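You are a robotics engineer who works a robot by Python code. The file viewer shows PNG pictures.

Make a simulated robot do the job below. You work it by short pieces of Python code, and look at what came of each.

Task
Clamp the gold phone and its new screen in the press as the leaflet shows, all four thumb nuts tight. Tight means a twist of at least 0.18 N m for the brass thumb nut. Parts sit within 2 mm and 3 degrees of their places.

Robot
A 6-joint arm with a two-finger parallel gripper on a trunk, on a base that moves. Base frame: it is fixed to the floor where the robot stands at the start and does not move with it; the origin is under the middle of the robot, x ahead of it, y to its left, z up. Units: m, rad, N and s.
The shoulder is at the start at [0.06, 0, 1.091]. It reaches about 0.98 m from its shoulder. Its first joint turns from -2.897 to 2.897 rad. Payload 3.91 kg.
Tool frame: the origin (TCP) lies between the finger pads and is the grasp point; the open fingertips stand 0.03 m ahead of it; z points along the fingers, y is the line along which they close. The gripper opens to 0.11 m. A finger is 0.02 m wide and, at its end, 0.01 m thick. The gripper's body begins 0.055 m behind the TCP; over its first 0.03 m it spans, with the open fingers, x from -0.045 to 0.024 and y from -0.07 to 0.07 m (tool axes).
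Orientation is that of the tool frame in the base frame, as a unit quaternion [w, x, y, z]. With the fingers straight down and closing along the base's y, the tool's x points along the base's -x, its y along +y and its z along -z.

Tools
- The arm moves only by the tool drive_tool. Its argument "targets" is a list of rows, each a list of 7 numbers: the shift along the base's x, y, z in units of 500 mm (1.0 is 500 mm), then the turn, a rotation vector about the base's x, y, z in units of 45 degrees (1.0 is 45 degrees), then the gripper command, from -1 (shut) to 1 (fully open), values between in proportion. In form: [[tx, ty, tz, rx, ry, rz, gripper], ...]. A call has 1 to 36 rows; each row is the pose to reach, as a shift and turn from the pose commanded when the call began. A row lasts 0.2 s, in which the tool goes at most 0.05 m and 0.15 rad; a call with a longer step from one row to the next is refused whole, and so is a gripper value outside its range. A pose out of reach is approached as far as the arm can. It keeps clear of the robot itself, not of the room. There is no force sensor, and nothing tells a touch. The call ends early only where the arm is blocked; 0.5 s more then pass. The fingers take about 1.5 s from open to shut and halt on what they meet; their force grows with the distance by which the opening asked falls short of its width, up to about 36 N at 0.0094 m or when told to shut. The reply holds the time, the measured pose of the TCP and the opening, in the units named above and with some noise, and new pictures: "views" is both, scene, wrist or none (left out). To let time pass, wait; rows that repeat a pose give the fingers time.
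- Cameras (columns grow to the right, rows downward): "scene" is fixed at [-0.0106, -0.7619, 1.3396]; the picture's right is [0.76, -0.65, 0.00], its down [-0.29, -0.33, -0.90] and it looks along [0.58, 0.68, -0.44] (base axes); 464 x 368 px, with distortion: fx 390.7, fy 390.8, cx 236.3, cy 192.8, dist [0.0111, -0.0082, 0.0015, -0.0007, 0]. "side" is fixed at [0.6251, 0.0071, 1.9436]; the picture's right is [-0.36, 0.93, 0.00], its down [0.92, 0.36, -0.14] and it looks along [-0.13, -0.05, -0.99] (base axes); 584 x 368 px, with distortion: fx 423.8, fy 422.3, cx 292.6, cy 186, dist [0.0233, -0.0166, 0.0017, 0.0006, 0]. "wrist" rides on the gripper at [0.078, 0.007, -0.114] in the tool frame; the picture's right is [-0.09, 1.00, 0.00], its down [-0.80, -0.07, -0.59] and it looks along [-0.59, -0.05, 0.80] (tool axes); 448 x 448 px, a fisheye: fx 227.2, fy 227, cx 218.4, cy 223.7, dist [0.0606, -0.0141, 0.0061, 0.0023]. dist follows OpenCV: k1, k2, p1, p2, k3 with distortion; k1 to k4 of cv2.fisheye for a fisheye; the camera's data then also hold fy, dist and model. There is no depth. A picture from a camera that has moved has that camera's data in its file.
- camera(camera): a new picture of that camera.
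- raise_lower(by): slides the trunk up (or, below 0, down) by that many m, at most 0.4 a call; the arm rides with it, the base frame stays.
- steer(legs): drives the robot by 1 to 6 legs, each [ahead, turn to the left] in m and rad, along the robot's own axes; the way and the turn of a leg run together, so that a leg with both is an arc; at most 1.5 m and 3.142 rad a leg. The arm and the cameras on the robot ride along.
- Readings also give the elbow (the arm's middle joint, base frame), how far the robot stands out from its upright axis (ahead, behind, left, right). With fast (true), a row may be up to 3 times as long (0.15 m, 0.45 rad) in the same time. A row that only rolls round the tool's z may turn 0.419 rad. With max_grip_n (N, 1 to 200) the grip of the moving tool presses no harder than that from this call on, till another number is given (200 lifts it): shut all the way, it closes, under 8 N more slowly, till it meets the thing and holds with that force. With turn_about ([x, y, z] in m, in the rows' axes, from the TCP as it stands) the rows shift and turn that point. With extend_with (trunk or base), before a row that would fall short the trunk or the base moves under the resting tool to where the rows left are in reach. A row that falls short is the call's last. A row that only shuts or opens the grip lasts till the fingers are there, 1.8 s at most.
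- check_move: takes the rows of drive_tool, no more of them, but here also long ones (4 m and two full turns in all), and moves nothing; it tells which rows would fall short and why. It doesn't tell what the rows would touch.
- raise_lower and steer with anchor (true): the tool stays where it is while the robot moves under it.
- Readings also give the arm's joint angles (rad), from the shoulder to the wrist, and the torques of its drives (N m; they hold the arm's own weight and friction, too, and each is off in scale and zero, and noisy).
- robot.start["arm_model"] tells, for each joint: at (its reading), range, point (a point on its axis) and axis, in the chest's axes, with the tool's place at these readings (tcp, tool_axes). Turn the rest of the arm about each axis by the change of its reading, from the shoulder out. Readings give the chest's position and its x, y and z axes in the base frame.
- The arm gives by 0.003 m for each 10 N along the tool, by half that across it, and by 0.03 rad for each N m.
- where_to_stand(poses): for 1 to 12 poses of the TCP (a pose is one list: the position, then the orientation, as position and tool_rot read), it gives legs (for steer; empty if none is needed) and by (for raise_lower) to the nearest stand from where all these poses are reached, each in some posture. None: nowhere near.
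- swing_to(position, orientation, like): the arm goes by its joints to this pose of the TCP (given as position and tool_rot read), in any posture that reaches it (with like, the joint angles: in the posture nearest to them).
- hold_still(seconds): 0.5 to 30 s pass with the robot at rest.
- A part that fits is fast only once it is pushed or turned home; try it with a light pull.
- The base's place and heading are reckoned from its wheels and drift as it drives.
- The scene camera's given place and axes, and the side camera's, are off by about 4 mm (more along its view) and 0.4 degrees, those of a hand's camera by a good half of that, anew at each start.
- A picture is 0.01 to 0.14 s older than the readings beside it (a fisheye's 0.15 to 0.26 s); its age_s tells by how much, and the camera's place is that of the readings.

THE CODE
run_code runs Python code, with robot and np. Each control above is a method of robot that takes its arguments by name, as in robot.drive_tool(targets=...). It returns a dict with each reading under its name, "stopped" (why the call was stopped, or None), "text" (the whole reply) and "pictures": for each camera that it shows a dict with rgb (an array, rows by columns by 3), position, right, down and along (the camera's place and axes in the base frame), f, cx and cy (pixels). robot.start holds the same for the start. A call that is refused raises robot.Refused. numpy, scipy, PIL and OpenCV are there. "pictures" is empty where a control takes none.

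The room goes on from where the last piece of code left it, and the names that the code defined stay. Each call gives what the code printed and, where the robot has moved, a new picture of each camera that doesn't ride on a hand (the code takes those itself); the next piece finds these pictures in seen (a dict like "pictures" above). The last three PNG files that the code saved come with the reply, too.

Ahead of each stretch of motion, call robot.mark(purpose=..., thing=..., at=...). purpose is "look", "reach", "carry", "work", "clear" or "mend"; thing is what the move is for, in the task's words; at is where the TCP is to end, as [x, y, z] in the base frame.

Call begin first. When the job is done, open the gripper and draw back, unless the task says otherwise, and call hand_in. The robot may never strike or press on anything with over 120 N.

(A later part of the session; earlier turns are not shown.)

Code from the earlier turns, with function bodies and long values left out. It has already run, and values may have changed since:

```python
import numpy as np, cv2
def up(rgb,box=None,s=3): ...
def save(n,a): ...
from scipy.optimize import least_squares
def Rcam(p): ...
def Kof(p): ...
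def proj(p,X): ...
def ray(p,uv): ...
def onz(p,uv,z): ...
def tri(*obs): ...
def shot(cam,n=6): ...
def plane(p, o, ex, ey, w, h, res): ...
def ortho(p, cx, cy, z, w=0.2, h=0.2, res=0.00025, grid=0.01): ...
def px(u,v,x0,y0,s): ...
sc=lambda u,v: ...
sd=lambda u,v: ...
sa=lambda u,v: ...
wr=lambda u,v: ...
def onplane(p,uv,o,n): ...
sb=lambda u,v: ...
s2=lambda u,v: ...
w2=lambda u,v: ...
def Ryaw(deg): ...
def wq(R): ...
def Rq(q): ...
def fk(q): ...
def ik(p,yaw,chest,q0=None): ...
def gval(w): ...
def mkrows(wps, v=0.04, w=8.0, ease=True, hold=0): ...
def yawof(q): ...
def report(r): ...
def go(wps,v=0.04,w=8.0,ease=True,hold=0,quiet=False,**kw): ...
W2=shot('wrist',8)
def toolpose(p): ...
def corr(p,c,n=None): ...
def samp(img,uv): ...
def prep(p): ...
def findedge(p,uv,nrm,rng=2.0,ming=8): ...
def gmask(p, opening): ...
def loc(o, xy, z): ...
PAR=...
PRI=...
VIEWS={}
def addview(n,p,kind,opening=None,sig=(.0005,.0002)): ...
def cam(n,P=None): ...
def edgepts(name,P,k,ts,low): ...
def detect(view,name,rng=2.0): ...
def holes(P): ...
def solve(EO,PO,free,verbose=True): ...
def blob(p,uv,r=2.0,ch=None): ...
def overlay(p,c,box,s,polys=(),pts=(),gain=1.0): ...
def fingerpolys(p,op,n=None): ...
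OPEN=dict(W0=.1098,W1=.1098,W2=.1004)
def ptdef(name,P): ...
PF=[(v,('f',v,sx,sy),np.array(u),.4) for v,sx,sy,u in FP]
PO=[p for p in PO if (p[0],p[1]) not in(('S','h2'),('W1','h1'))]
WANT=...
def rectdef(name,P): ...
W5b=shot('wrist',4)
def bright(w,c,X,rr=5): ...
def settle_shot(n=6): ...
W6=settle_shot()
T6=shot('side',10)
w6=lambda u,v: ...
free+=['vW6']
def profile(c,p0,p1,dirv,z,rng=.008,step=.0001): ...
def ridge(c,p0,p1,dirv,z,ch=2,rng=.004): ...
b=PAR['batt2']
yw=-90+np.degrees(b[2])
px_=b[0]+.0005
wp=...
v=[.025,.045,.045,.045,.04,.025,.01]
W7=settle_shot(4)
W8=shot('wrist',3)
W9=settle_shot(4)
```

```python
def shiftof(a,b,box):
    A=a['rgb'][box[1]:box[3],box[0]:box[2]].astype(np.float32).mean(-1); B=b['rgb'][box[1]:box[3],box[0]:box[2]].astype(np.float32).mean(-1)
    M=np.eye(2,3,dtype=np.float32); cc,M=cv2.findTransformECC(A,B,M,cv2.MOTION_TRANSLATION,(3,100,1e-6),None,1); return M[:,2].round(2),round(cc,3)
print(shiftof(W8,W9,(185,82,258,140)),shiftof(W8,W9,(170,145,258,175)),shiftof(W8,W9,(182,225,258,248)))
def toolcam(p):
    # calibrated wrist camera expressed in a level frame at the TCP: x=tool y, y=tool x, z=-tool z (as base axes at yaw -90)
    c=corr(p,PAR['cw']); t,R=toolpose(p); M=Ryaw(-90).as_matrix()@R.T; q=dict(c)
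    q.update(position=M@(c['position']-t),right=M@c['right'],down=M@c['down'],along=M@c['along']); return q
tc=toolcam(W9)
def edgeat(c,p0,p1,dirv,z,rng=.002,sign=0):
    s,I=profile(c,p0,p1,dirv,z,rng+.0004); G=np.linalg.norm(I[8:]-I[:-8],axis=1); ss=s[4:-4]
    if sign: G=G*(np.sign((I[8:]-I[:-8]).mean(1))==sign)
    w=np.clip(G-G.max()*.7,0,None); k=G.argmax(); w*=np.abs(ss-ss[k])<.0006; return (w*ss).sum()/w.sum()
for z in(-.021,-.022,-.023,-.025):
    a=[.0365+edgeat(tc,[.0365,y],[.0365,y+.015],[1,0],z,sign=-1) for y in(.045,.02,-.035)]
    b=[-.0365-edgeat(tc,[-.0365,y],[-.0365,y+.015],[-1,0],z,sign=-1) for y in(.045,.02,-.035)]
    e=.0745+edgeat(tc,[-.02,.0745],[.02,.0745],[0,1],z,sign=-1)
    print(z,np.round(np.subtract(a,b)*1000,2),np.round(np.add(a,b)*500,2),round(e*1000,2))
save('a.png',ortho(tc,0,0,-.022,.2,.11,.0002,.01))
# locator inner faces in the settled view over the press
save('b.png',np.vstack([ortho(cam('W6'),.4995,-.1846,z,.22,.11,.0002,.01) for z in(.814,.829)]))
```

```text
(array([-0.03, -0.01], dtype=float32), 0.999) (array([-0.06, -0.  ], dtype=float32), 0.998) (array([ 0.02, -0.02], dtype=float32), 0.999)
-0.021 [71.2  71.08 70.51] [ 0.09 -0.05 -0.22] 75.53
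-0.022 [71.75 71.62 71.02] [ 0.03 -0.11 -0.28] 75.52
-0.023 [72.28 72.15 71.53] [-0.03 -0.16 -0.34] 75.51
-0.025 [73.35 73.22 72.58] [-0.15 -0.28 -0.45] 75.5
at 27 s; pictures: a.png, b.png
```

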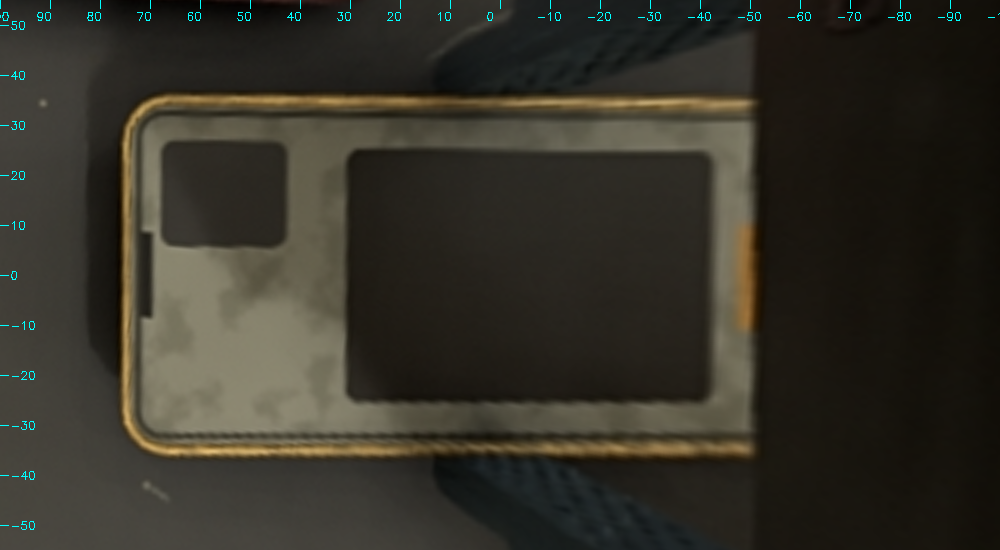

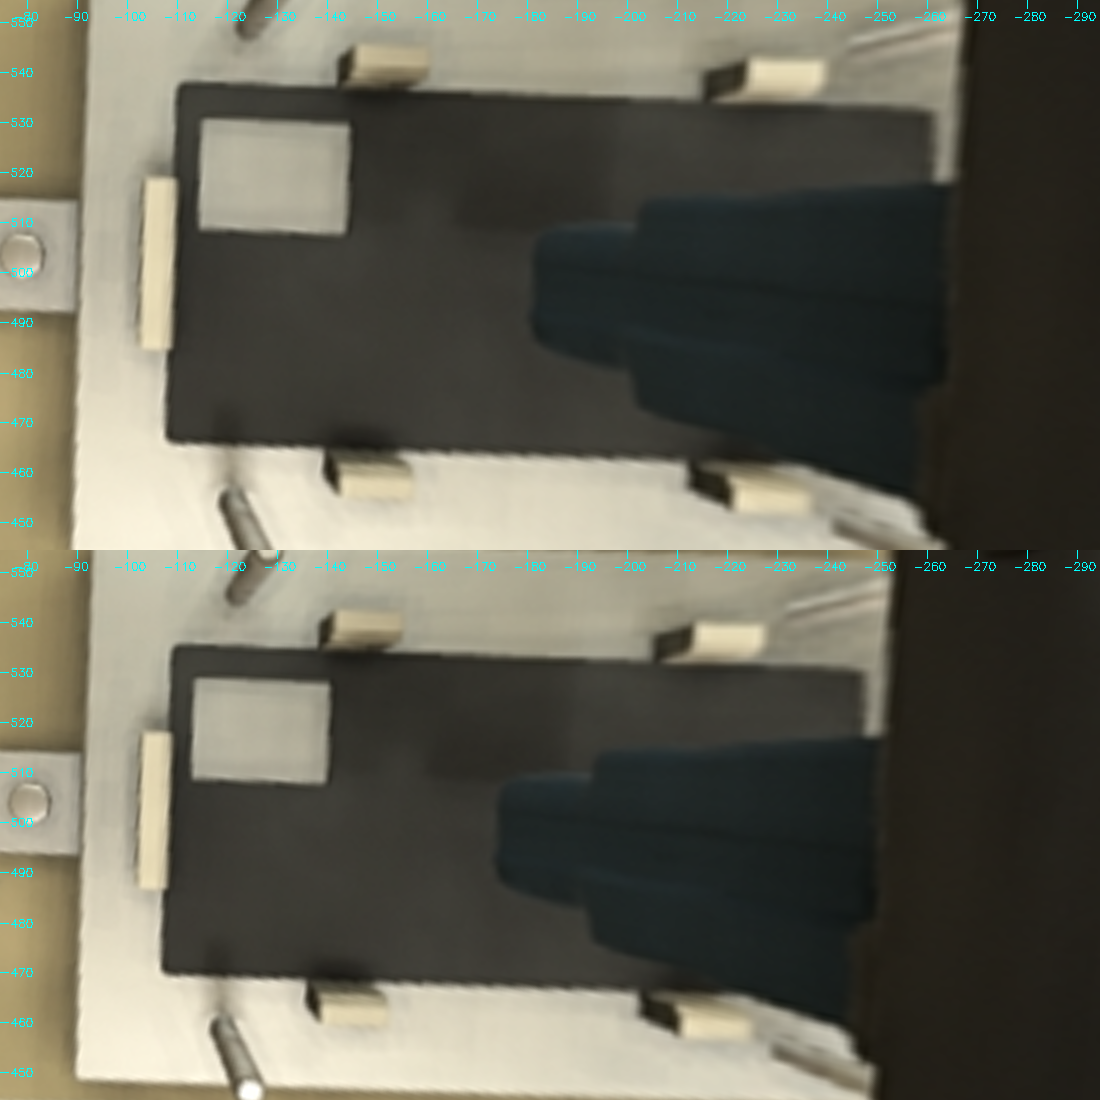

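```python
robot.mark(purpose='carry',thing='gold phone',at=[0.4995,-0.1845,0.846])
wp=[([0.640,0.335,0.86],None,None),([0.61,0.355,0.885],None,None),([0.545,0.345,0.92],None,None),([0.503,0.22,0.935],-90,None),([0.498,0.0,0.935],-91,None),([0.5008,-0.165,0.915],-91.9,None),([0.5012,-0.1838,0.89],-91.97,None),([0.5012,-0.1838,0.873],-91.97,None)]
v=[.015,.025,.03,.04,.042,.038,.02,.012]
r=go(wp,v)
W10=settle_shot(); S10=shot('scene',8)
print(shiftof(W9,W10,(185,82,258,140)),shiftof(W9,W10,(182,225,258,248)))
save('a.png',up(W10['rgb'],(60,0,420,270),4)); save('b.png',up(S10['rgb'],(190,190,310,290),9))
```

```text
t 32.2 stopped None pos [0.4994, -0.1839, 0.8732] cmd [ 0.5012 -0.1838  0.873 ] rpy [-2.400e-01 -9.000e-02 -9.194e+01] cmdyaw -91.97 open 0.0718
  q [0.466, 0.557, 0.0, 2.224, -0.007, 0.363, 1.143] tau [-0.76, -13.92, 0.08, -3.07, 0.07, -0.13, -0.11] chest [0.0742, 0.0007, 1.0914]
tool [ 0.4994 -0.1844  0.873 ] rpy [ 0.02  0.06 -0.11] read [0.4993, -0.1837, 0.8736] open 0.0718 tau [-0.42, -13.72, 0.06, -3.1, 0.03, -0.15, -0.13]
(array([-0.22, -0.11], dtype=float32), 0.936) (array([0.33, 0.  ], dtype=float32), 0.965)
at 33 s; pictures: scene, side, a.png, b.png
```

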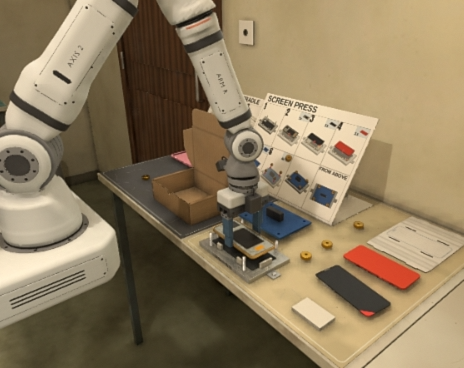

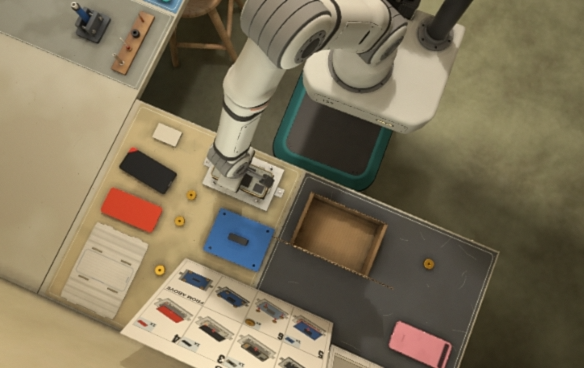

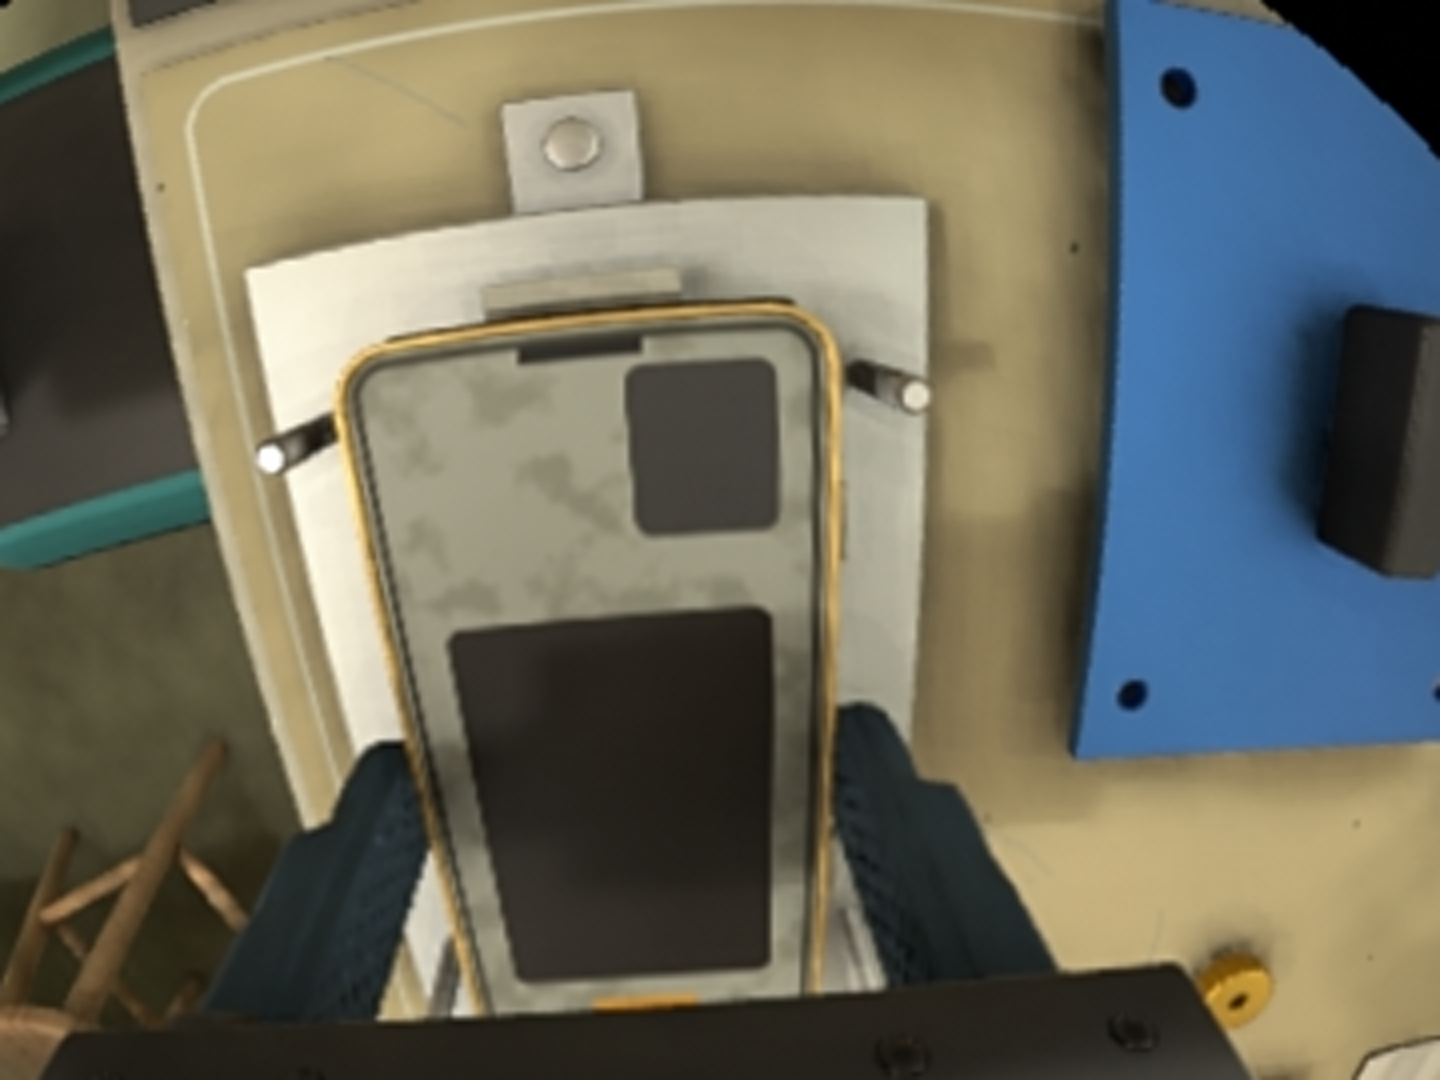

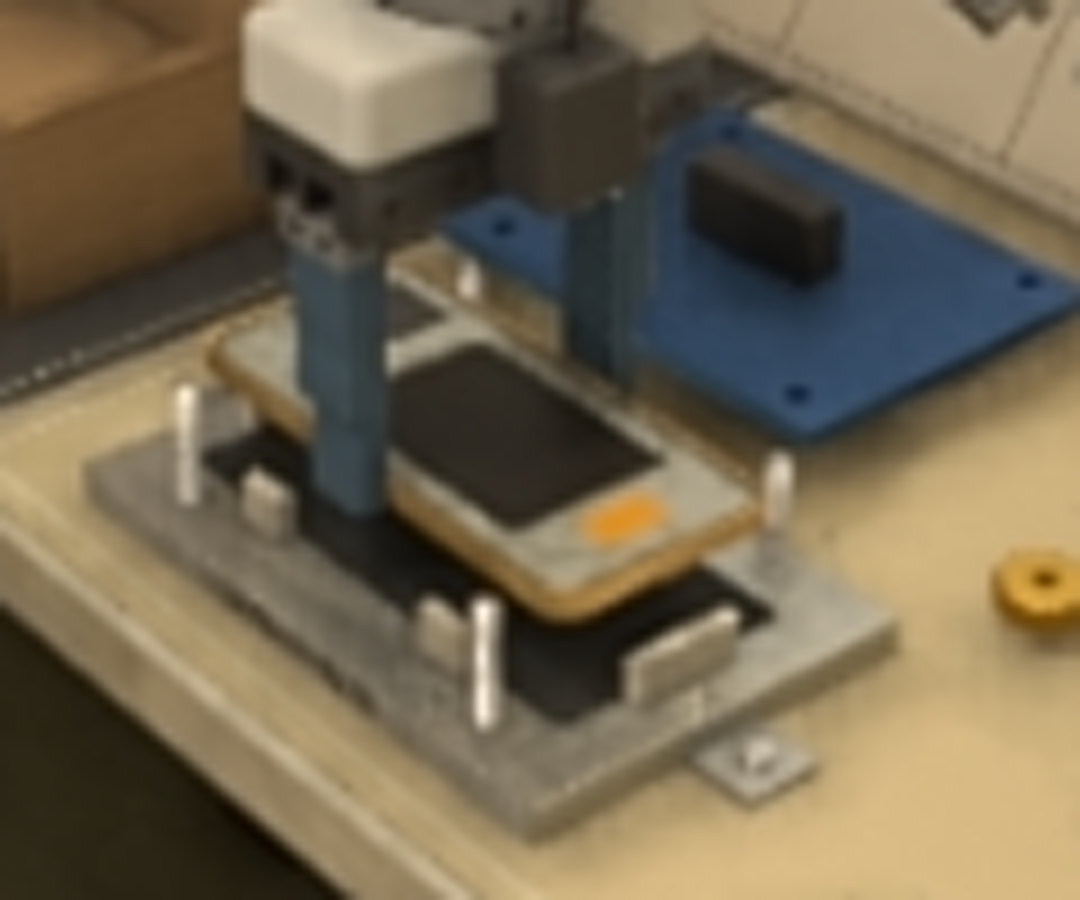

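```python
addview('W10',W10,'cw',.0718); OPEN['W10']=.0718
def bblob(p,uv,r=3):
    q=dict(rgb=255-p['rgb']); return blob(q,uv,r,2)
def disc(p,uv,r0,dark=False):
    # centre of a round spot from its outline
    uv=np.array(uv,float); a=np.linspace(0,2*np.pi,24,endpoint=False); n=np.c_[np.cos(a),np.sin(a)]
    for it in range(3):
        e,ok=findedge(p,uv+n*r0,n,min(1.2,r0*.6),5); e=e[ok]; nn=n[ok]
        s=least_squares(lambda x:np.linalg.norm(e-x[:2],axis=1)-x[2]-x[3]*(nn[:,0]**2-nn[:,1]**2)-x[4]*2*nn[:,0]*nn[:,1],[*uv,r0,0,0],loss='soft_l1',f_scale=.15); uv=s.x[:2]; r0=s.x[2]
    return uv,r0
PAR['stud']=np.array([.0963,.1235,.038])
SG=np.array([[-1,-1],[-1,1],[1,1],[1,-1]])
def studs(P): o=P['press']; s=P['stud']; return loc(o,SG*s[:2]/2,o[3]+s[2])
SF=[('s',(lambda P,i=i:studs(P)[i])) for i in range(4)]
PS=[]
for v,i,u in [('W6',1,w6(299,513)),('W6',2,w6(909,459)),('W10',1,w6(269,458)),('W10',2,w6(914,395))]:
    uv,rr=disc(VIEWS[v]['p'],u,2.8); print(v,i,uv-u,rr); PS.append((v,SF[i],uv,.25))
for i,u in {1:(140,422),2:(776,399),0:(216,1110)}.items(): PS.append(('W2',SF[i],np.array(px(*u,165,45,7)),.4))
for i,u in {0:(432,529),3:(693,406),1:(167,349),2:(417,236)}.items(): PS.append(('S',SF[i],np.array(sc(*u)),.5))
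for n,u in dict(h0=(1132,694),h1=(1179,88)).items(): PO.append(('W10',n,blob(W10,w6(*u),5,2),.2))
PO.append(('W10','n1',blob(W10,w6(1238,1000),3,0),.4))
M=VIEWS['W10']['mask']; t,R=toolpose(W10)
cv2.fillConvexPoly(M,cv2.convexHull(proj(cam('W10'),np.array([[x,y,.022] for x in np.linspace(-.08,.08,9) for y in np.linspace(-.04,.04,5)])@R.T+t).astype(np.int32)),1)
free+=['vW10','stud']; WANT['W10']='press'
for rng in(2,1.5):
    EO=sum([detect(v,n,rng) for v,ns in WANT.items() for n in ns.split()],[])
    r_=solve(EO,PO+PF+PS,free,rng==1.5)
print([(p[0],x.round(1)) for p,x in zip(PS,r_[-len(PS):])]); print(studs(PAR).round(4))
c=cam('W10'); o=PAR['press']
def rectpoly(o,W,L,z,cx=0,cy=0): return loc(o,np.array([[-1,-1],[-1,1],[1,1],[1,-1],[-1,-1]])*[W/2,L/2]+[cx,cy],z)
zt=t[2]-.0225
save('a.png',overlay(W10,c,(110,40,310,260),6,[rectpoly(o,.072,.1515,zt),rectpoly(o,o[4],o[5],o[3])],studs(PAR)))
save('b.png',overlay(S10,corr(S10,PAR['cs']),(195,205,295,285),12,[rectpoly(o,.072,.1515,zt),rectpoly(o,o[4],o[5],o[3])],studs(PAR)))
```

```text
W6 1 [0.17254008 0.12492275] 3.011685799700988
W6 2 [0.53556984 0.17367189] 3.074897575625868
W10 1 [0.38637682 0.12611151] 3.2051768679842794
W10 2 [0.41669731 0.07788016] 3.2457403192136125
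cw [-8.6 15.4  2.6  4.4  0.6  8.2] +- [1.5 1.5 1.1 0.3 0.4 0.9]
cs [ 22.5   1.   -1.8   4.4 -12.4 -15. ] +- [2.3 1.8 2.  1.9 2.3 2.1]
ct [10.2  6.1 15.9  0.7 -4.7  4.5] +- [2.8 2.2 1.  2.6 3.2 1.6]
plate [ 665.3 -135.9  -15.3  801.7  120.8  157.2   99.4  128. ] +- [0.4 0.4 1.6 1.  1.  0.6 0.3 0.3]
n1 [ 631.  -294.8  799.5] +- [0.5 0.6 1.1]
n2 [ 678.  -303.9  802.6] +- [0.7 0.7 1.2]
n3 [ 817.3 -301.2  799.1] +- [0.9 0.8 1.4]
vW0 [ 0.6  3.3 -2.1  4.4  1.6  3.2] +- [0.9 0.9 0.9 0.8 0.6 0.7]
vW1 [ 0.9  0.7 -4.6  6.   0.3  0.2] +- [0.8 0.9 0.8 0.8 0.3 0.3]
vW2 [ 1.6  1.5 -6.6 -0.4 -0.6  5.2] +- [0.9 0.9 1.  0.4 0.4 0.4]
press [ 498.9 -188.7  -39.8  805.6  123.3  192.5] +- [0.2 0.4 1.5 0.9 0.4 0.5]
mat [  1.8  73.6 155.8] +- [0.5 0.3 0.5]
block [ 476.  -430.3  -28.8  796.7   43.9   71.9] +- [0.5 0.6 7.4 1.2 0.5 0.5]
screen [ 588.3 -438.6 -159.   798.2   68.3  150.9] +- [0.6 0.7 3.8 1.1 0.3 0.5]
pad [ 701.9 -435.9  -13.7  800.7   72.7  153. ] +- [0.7 0.8 5.1 1.2 0.5 0.5]
fing [29.9  8.7 -1. ] +- [0.5 0.1 0.3]
vW3 [ 0.3  0.1 -0.7  2.4 -0.6 -2.4] +- [1.  1.  0.9 0.4 0.4 1.6]
n4 [536.8 352.  804.4] +- [0.8 0.6 2. ]
vW4 [-0.1  0.2  0.1  0.2  0.1  1.8] +- [1.  1.  0.9 0.3 0.3 1.5]
batt [646.2 292.5  -2.8 802.5  51.5  74.6] +- [0.3 0.5 3.1 1.9 0.2 0.3]
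dot [681.5 397.1 803.3] +- [0.5 0.5 2.7]
vW5 [-0. -0. -0. -0.  0. -0.] +- [0.5 0.5 0.5 0.2 0.2 0.2]
vW6 [ 0.4  1.1 -1.8  0.1  0.3  0.4] +- [0.5 0.5 0.5 0.2 0.2 0.2]
vW10 [-1.7 -1.3  3.8 -0.3 -0.5 -0.7] +- [0.5 0.5 0.5 0.2 0.2 0.2]
stud [ 98.  126.   35.6] +- [0.5 0.4 0.6]
[('W6', array([-0.3, -0.2])), ('W6', array([-1. , -0.2])), ('W10', array([0.2, 0.8])), ('W10', array([ 0.8, -0.4])), ('W2', array([-0.2, -0.4])), ('W2', array([-0.7,  0.1])), ('W2', array([-0.3, -0.3])), ('S', array([-1.6,  0.8])), ('S', array([-1.4,  0.3])), ('S', array([-1.4, -1.5])), ('S', array([-0.9, -0.5]))]
[[ 0.4474 -0.2497  0.8411]
 [ 0.4524 -0.1238  0.8411]
 [ 0.5504 -0.1277  0.8411]
 [ 0.5454 -0.2536  0.8411]]
at 33 s; pictures: a.png, b.png
```

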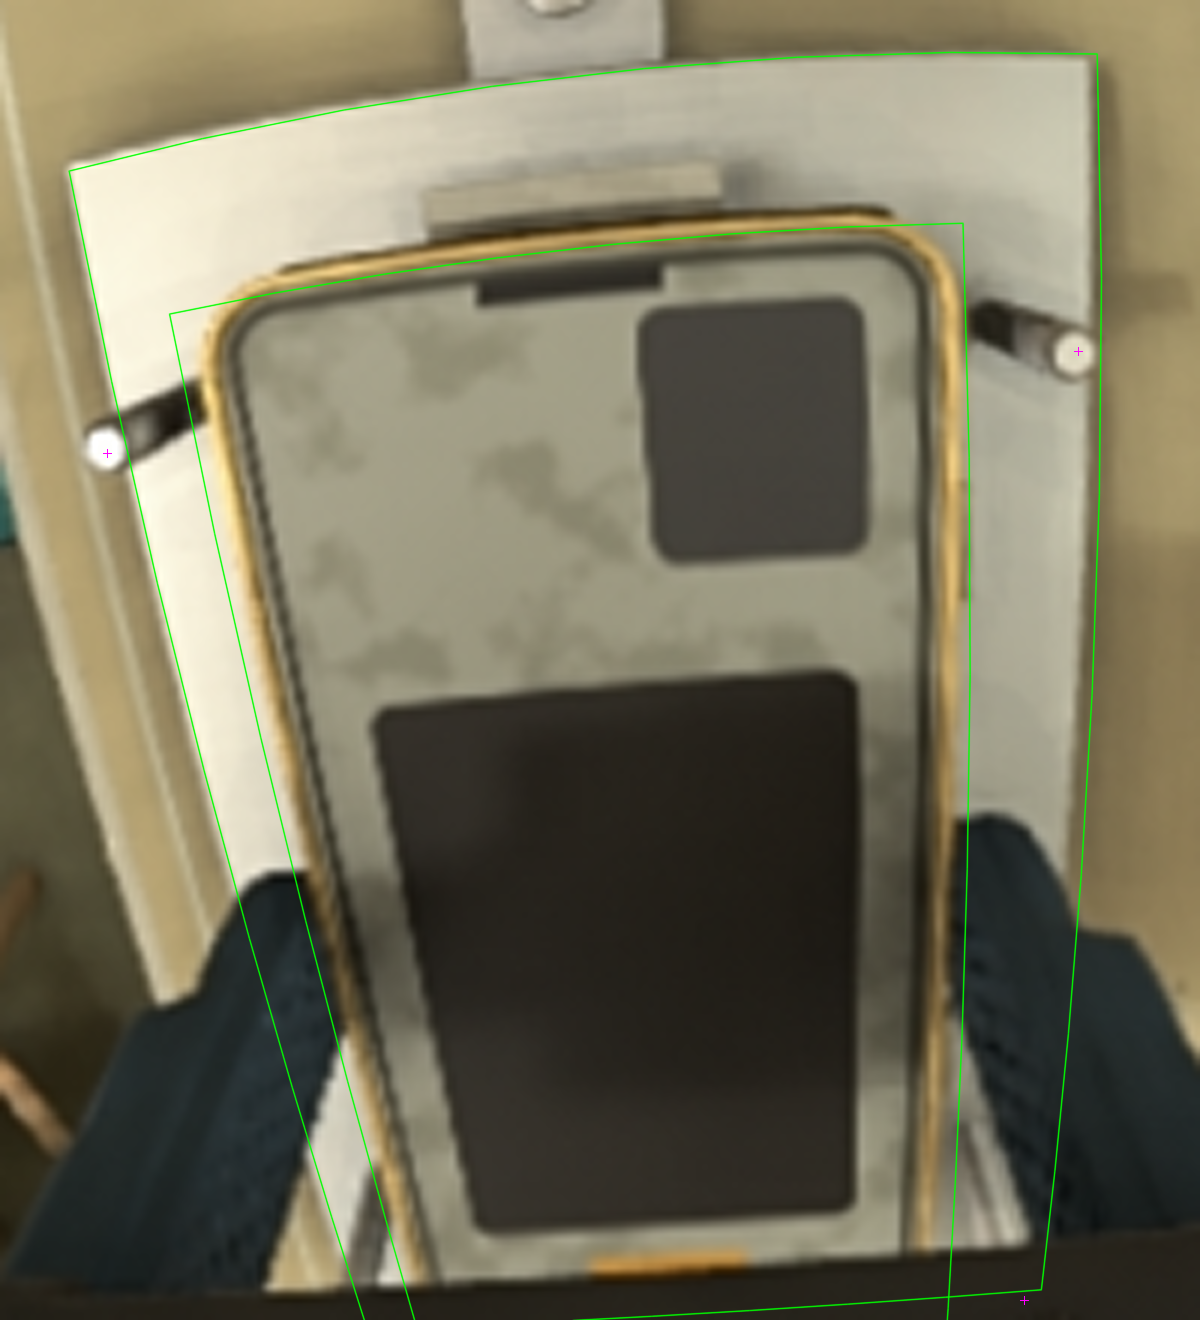

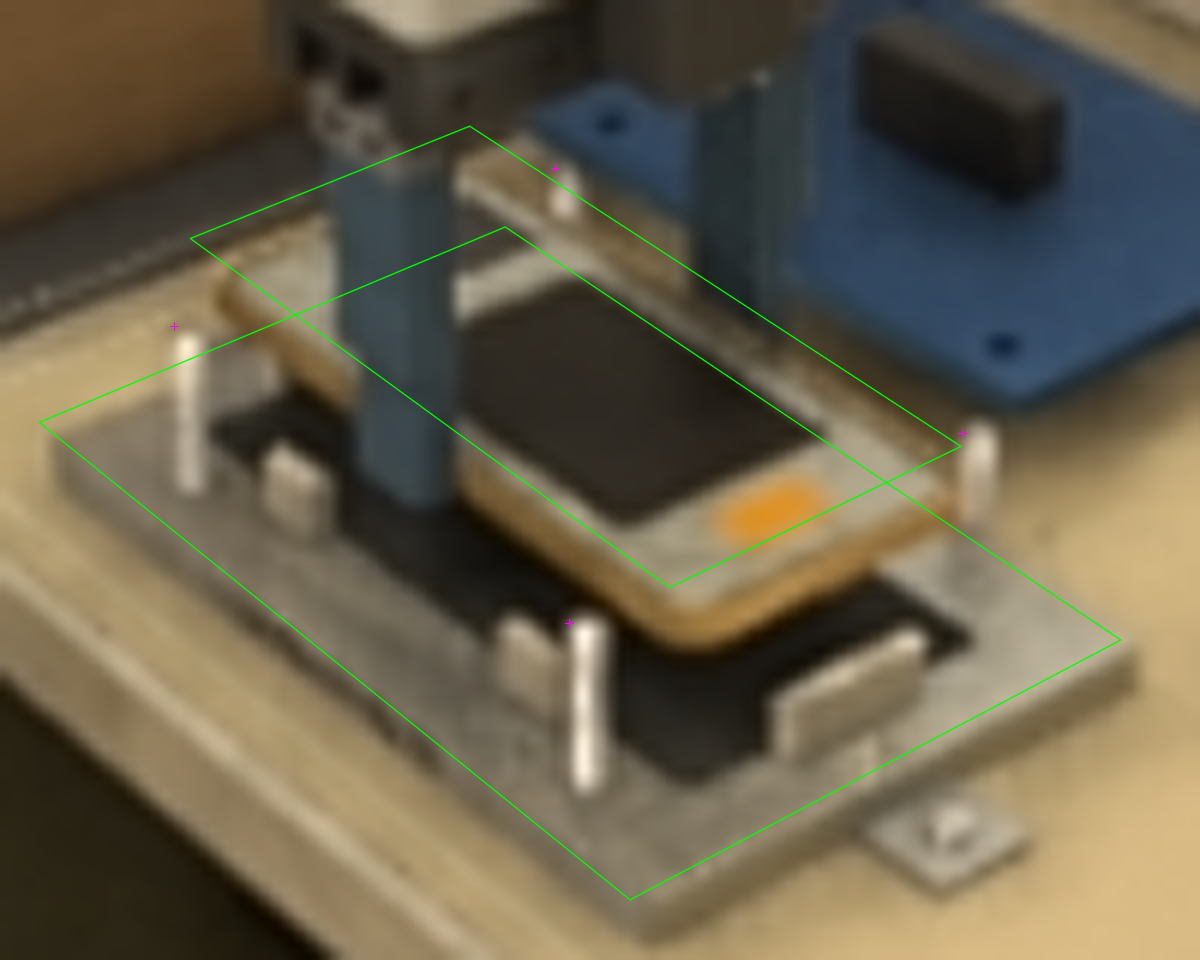

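```python
PO[-1]=('W10','n2')+PO[-1][2:]
PAR.update(cw=np.array([1.7,-5,-.4,.9,-.3,2.8])/1e3,cs=np.array([-1.2,.5,-4.1,-.5,4.2,4.4])/1e3,ct=np.array([3.5,-5.2,1.4,-5.5,-.7,4.4])/1e3,
 plate=np.array([659.4,-131.9,-10.8,814.6,119.9,155.1,96.3,123.5])/1e3,n1=np.array([595.5,-295.5,813.1])/1e3,n2=np.array([670.8,-297,812.7])/1e3,n3=np.array([806.4,-294,812.9])/1e3,
 press=np.array([499.5,-184.6,-34.4,811.7,121.1,187.9])/1e3,mat=np.array([2.2,72.3,151.9])/1e3,block=np.array([466,-423.2,-33.9,809,43.7,69.4])/1e3,screen=np.array([576.9,-430.4,-168.7,810,67.1,147.6])/1e3,
 pad=np.array([688.8,-427.6,-24.6,813,71.1,150])/1e3,fing=np.array([29.8,9,.4])/1e3,batt=np.array([646.2,294,4.4,806.7,51.8,75.8])/1e3,stud=np.array([.0963,.1235,.038]))
for v,x in dict(W0=[0]*6,W1=[0,0,0,-2.7,0,0],W2=[0,0,2.2,-1.3,.3,-.3],W3=[0,0,0,1.2,.5,-.5],W4=[0,0,0,0,0,2.3],W5=[0]*6,W6=[0]*6,W10=[0]*6).items(): PAR['v'+v]=np.array(x,float)/1e3
for rng in(2.5,1.5,1.4):
    EO=sum([detect(v,n,rng) for v,ns in WANT.items() for n in ns.split()],[])
    r_=solve(EO,PO+PF+PS,free,rng==1.4)
print([(p[0],x.round(1)) for p,x in zip(PS,r_[-len(PS):])]); print(studs(PAR).round(4))
c=cam('W10'); o=PAR['press']
save('a.png',overlay(W10,c,(110,40,310,260),6,[rectpoly(o,.072,.1515,zt),rectpoly(o,o[4],o[5],o[3])],studs(PAR)))
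save('b.png',overlay(S10,corr(S10,PAR['cs']),(195,205,295,285),12,[rectpoly(o,.072,.1515,zt),rectpoly(o,o[4],o[5],o[3])],studs(PAR)))
```

```text
cw [ 1.5 -5.1 -0.3  0.9 -0.3  2.9] +- [1.4 1.2 1.  0.2 0.4 0.8]
cs [-0.8  0.5 -4.5 -0.6  3.9  4.2] +- [2.  1.7 1.7 1.6 2.  1.5]
ct [ 3.4 -5.1  1.3 -5.3 -0.5  4.7] +- [2.6 2.  0.9 2.4 3.  1.4]
plate [ 659.4 -131.8  -11.2  814.5  119.9  155.    96.3  123.5] +- [0.3 0.4 1.5 0.9 0.5 0.5 0.2 0.2]
n1 [ 595.4 -295.4  813. ] +- [0.7 0.6 1.2]
n2 [ 670.7 -296.9  812.6] +- [0.5 0.6 1. ]
n3 [ 806.4 -293.9  812.7] +- [0.8 0.7 1.2]
vW0 [ 0.1 -0.1  0.2 -0.4 -0.1  0.1] +- [0.9 0.9 0.9 0.7 0.6 0.7]
vW1 [-0.3  0.2  0.4 -2.7 -0.   0.1] +- [0.8 0.9 0.8 0.7 0.3 0.3]
vW2 [-0.3 -0.2  2.1 -1.3  0.2 -0.2] +- [0.9 0.9 0.9 0.3 0.4 0.3]
press [ 499.5 -184.5  -34.5  811.6  121.   187.9] +- [0.2 0.4 1.3 0.9 0.3 0.4]
mat [  2.3  72.3 151.9] +- [0.3 0.2 0.3]
block [ 466.  -423.1  -34.   808.9   43.7   69.4] +- [0.4 0.5 6.6 1.  0.4 0.3]
screen [ 576.9 -430.3 -168.8  809.9   67.1  147.6] +- [0.4 0.5 3.6 0.9 0.3 0.4]
pad [ 688.7 -427.6  -25.5  812.8   71.1  150.1] +- [0.5 0.6 4.8 1.  0.4 0.4]
fing [29.8  9.   0.4] +- [0.5 0.1 0.2]
vW3 [-0.  -0.  -0.3  1.2  0.5 -0.4] +- [1.  1.  0.9 0.4 0.4 1.5]
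n4 [538.4 354.6 812.2] +- [0.7 0.6 2. ]
vW4 [ 0.   0.1  0.2  0.1 -0.   2.4] +- [1.  1.  0.9 0.3 0.3 1.5]
batt [646.2 294.    4.5 806.7  51.8  75.8] +- [0.3 0.5 2.9 1.8 0.2 0.3]
dot [682.  400.3 800.6] +- [0.5 0.5 2.5]
vW5 [ 0.1 -0.   0.  -0.  -0.1 -0. ] +- [0.5 0.5 0.5 0.2 0.2 0.2]
vW6 [-0.2  0.1  0.   0.   0.2 -0.1] +- [0.5 0.5 0.5 0.2 0.2 0.2]
vW10 [ 0.2 -0.  -0.2  0.  -0.1  0.1] +- [0.5 0.5 0.5 0.2 0.2 0.2]
stud [ 96.5 123.   35.5] +- [0.4 0.4 0.5]
[('W6', array([ 0.1, -0.2])), ('W6', array([-0.1, -0.1])), ('W10', array([0. , 0.1])), ('W10', array([0.1, 0. ])), ('W2', array([-0.3,  0.4])), ('W2', array([0.2, 0.3])), ('W2', array([0.1, 0.4])), ('S', array([-0.2,  0.4])), ('S', array([-0. ,  0.2])), ('S', array([-0.3, -0.8])), ('S', array([0.1, 0.4]))]
[[ 0.4491 -0.2443  0.8471]
 [ 0.4534 -0.1214  0.8471]
 [ 0.5498 -0.1247  0.8471]
 [ 0.5456 -0.2477  0.8471]]
at 33 s; pictures: a.png, b.png
```

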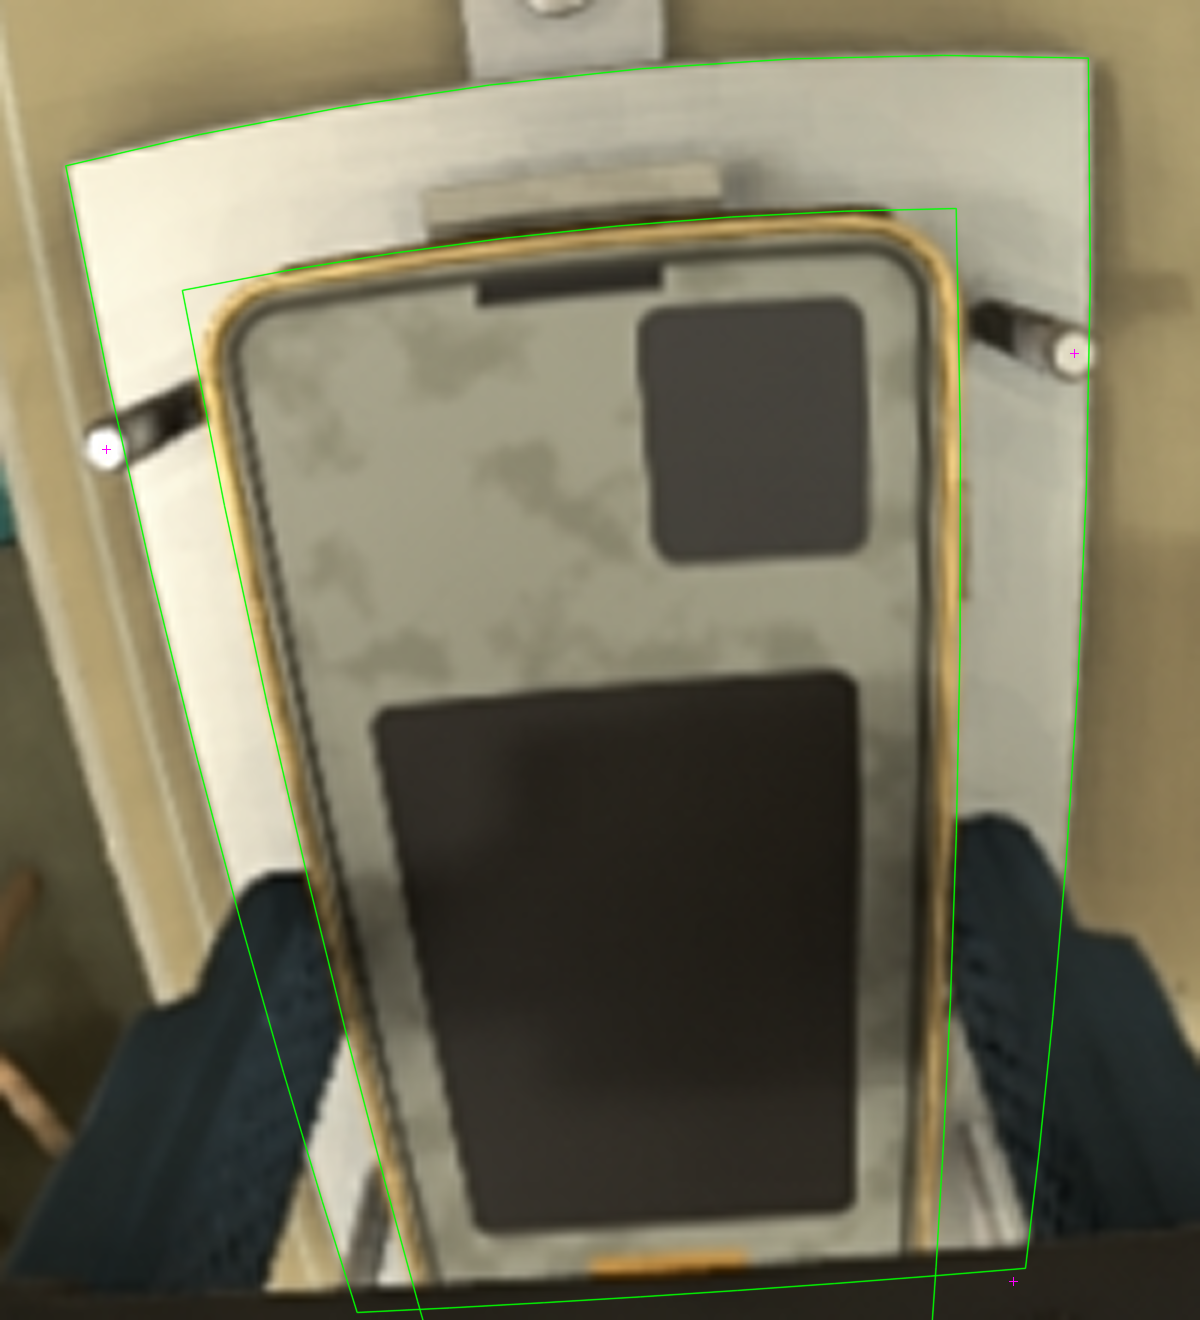

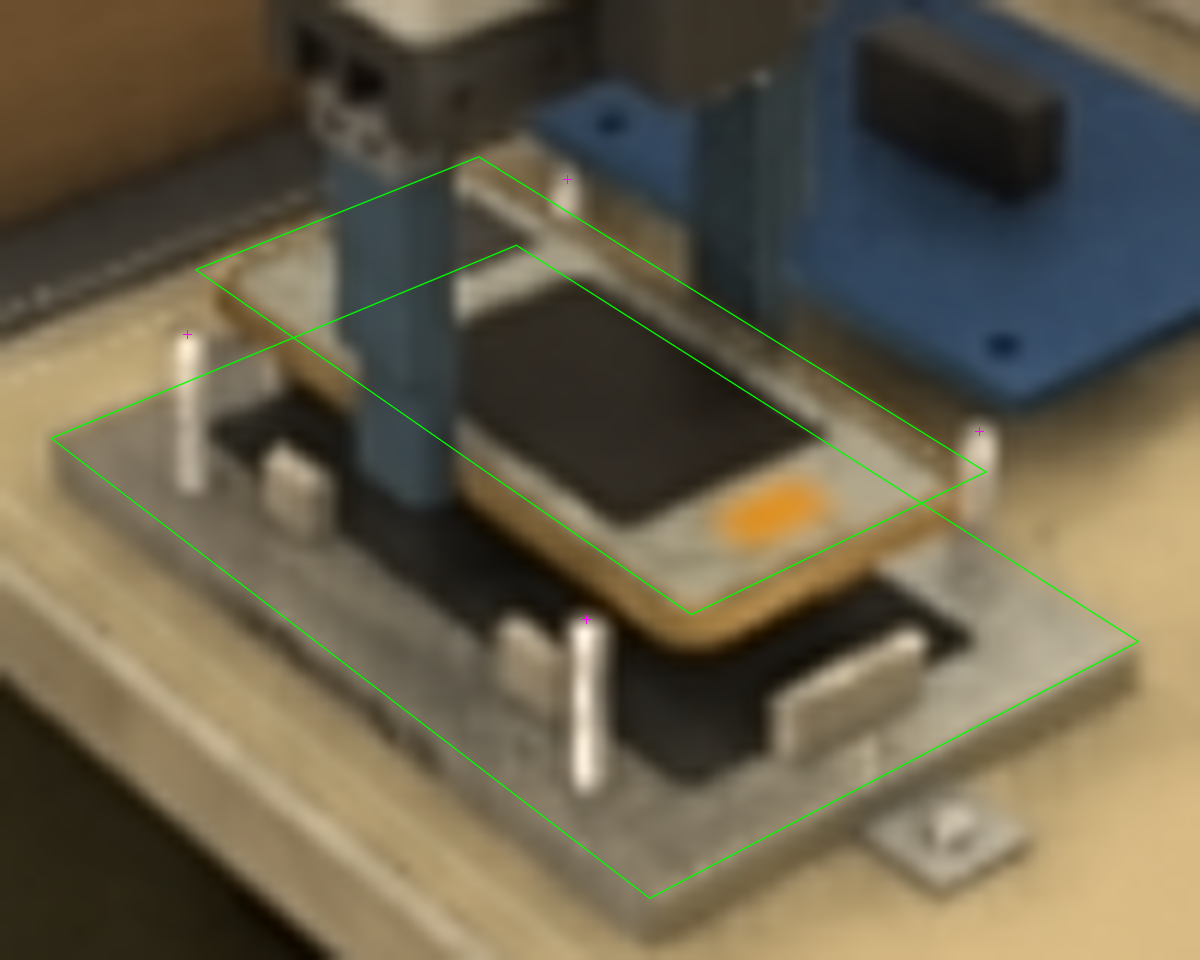

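```python
robot.mark(purpose='carry',thing='gold phone',at=[0.4995,-0.1845,0.845])
r=go([([0.5012,-0.1838,0.8432],-91.95,None)],v=.005)
W11=settle_shot(); S11=shot('scene',8)
print(shiftof(W10,W11,(185,82,258,140)),shiftof(W10,W11,(182,225,258,248)))
save('a.png',up(W11['rgb'],(60,0,420,270),4)); save('b.png',up(S11['rgb'],(190,190,310,290),9))
```

```text
t 34.2 stopped None pos [0.4992, -0.1847, 0.8468] cmd [ 0.5012 -0.1838  0.8432] rpy [  0.    -0.16 -91.94] cmdyaw -91.95 open 0.0718
  q [0.464, 0.625, 0.0, 2.218, -0.014, 0.297, 1.154] tau [-0.37, -10.63, 0.15, -2.13, -0.07, 0.08, -0.13] chest [0.0736, 0.0011, 1.0915]
tool [ 0.5    -0.1832  0.8464] rpy [-0.19  0.04 -0.05] read [0.4992, -0.1847, 0.8468] open 0.0718 tau [-0.3, -11.8, -0.11, -1.86, -0.06, -0.28, -0.08]
(array([0.04, 0.06], dtype=float32), 0.999) (array([-0.01, -0.08], dtype=float32), 0.999)
at 35 s; pictures: scene, side, a.png, b.png
```

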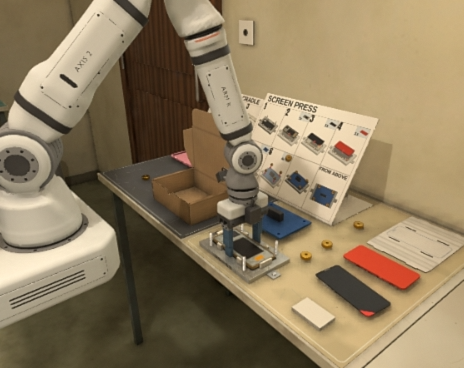

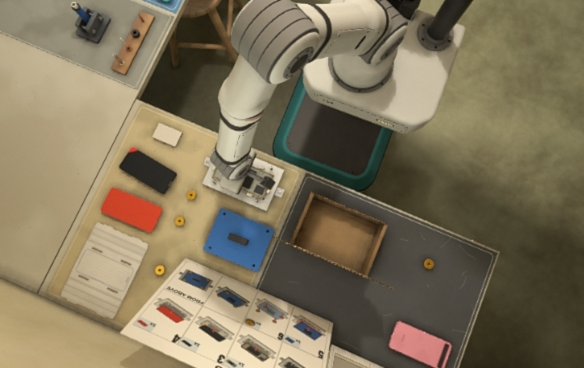

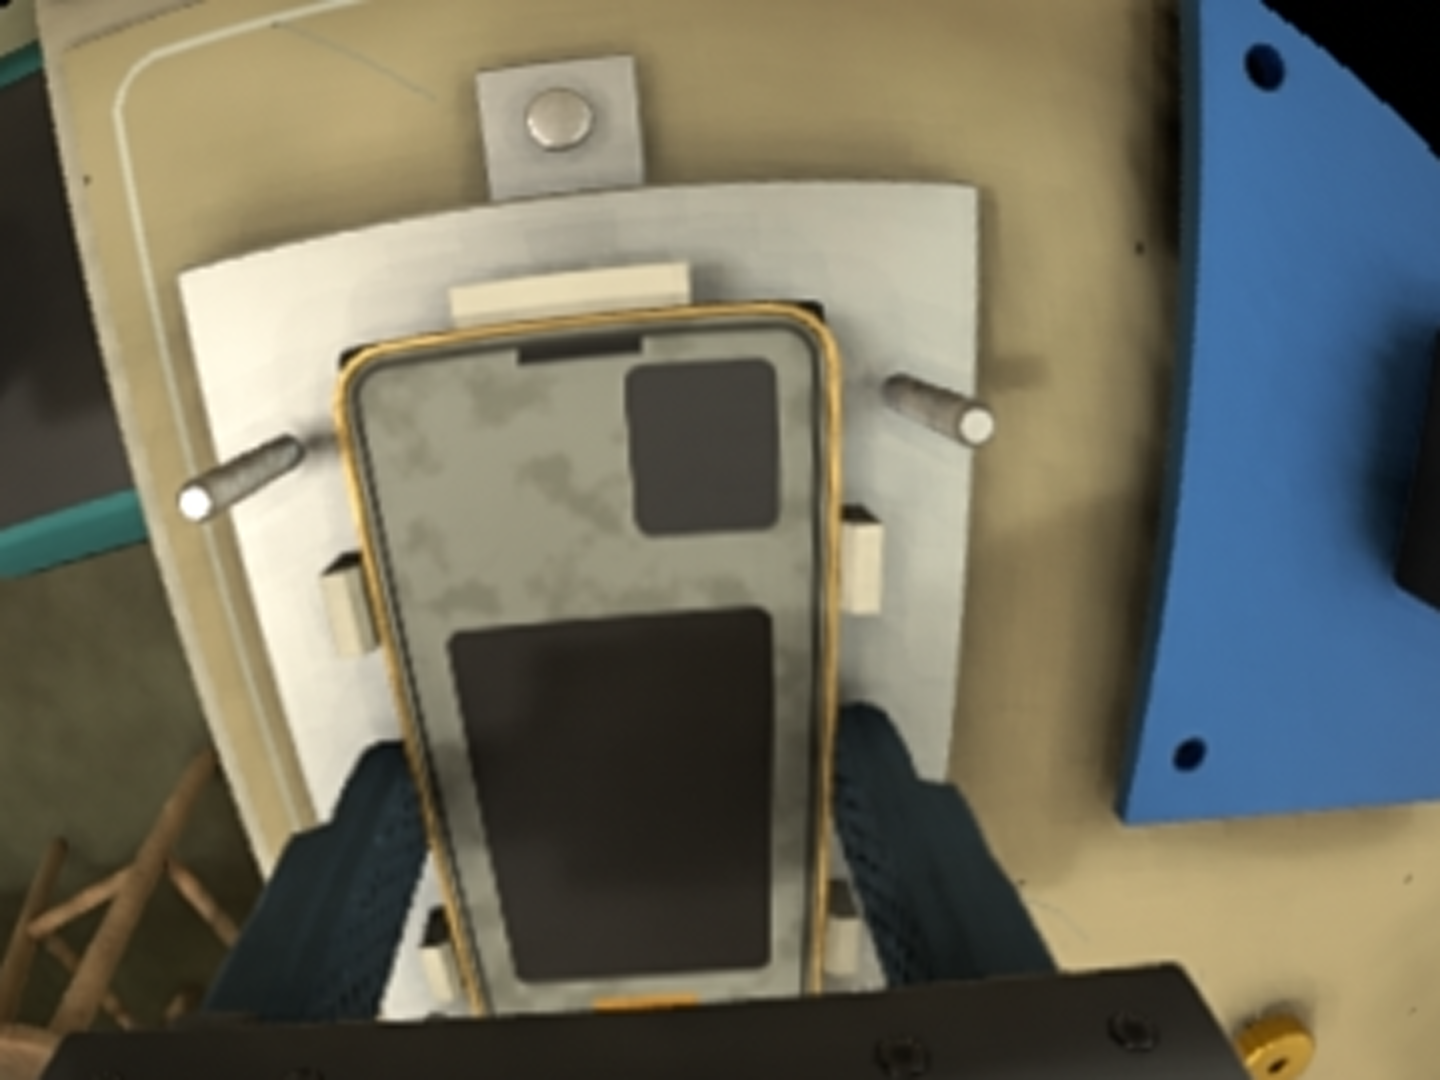

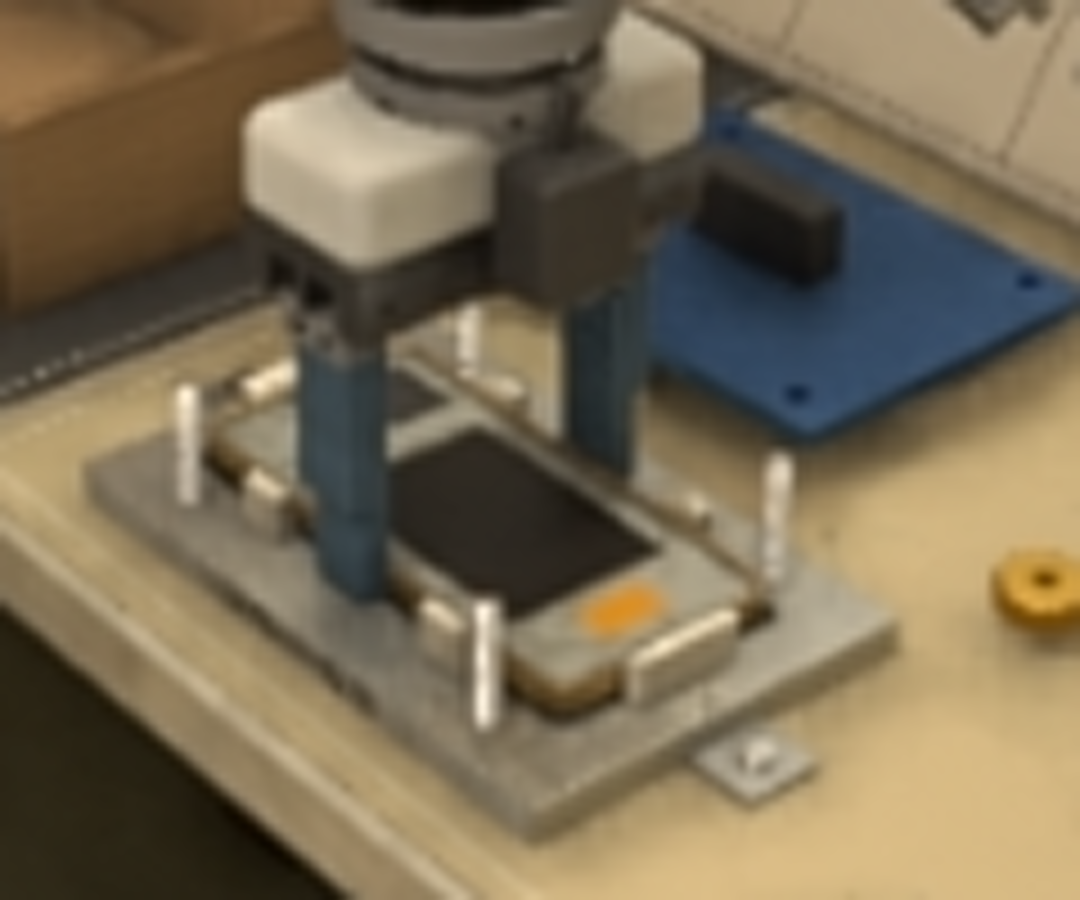

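```python
def fbox(t,R,op,s,tip):
    y0,y1=s*op/2,s*(op/2+.009)
    P=[[.01,y1,.01],[.01,y1,tip],[-.01,y1,tip],[-.01,y0,tip],[-.01,y0,.01]]
    return [np.array(P)@R.T+t,np.array([[-.01,y1,tip],[-.01,y1,.01]])@R.T+t]
t,R=toolpose(W11); t=np.array([.4995,-.1843,.8466])
save('b.png',np.hstack([overlay(S11,corr(S11,PAR['cs']),(215,235,245,265),20,fbox(t,R,.0718,-1,tip)) for tip in(.030,.033)]))
robot.mark(purpose='clear',thing='gold phone',at=[0.5,-0.184,0.89])
r=go([([0.5012,-0.1838,0.8455],None,0.084)],hold=1,quiet=True)
robot.mark(purpose='reach',thing='new screen',at=[0.577,-0.430,0.837])
wp=[([0.5012,-0.185,0.885],None,None),([0.515,-0.24,0.915],-93,None),([0.565,-0.39,0.905],-99,None),([0.578,-0.430,0.875],-99.67,0.084)]
r=go(wp,[.02,.035,.04,.025])
W12=settle_shot(); S12=shot('scene',8); T12=shot('side',8)
save('a.png',up(W12['rgb'],(60,0,420,270),4)); save('c.png',up(S12['rgb'],(190,190,420,330),6))
```

```text
t 38.1 stopped None pos [0.5765, -0.4282, 0.8738] cmd [ 0.578 -0.43   0.875] rpy [ 7.000e-02  9.000e-02 -9.949e+01] cmdyaw -99.67 open 0.0836
  q [0.771, 0.876, 0.0, 1.492, 0.003, 0.775, 0.962] tau [0.22, -18.53, 0.07, -5.0, -0.04, -0.22, -0.16] chest [0.0741, 0.0008, 1.0914]
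tool [ 0.5765 -0.4304  0.8743] rpy [ 0.11 -0.17  0.11] read [0.5763, -0.4284, 0.8741] open 0.0836 tau [-0.48, -19.21, 0.21, -4.82, 0.05, -0.22, -0.12]
at 39 s; pictures: scene, side, b.png, a.png, c.png
```

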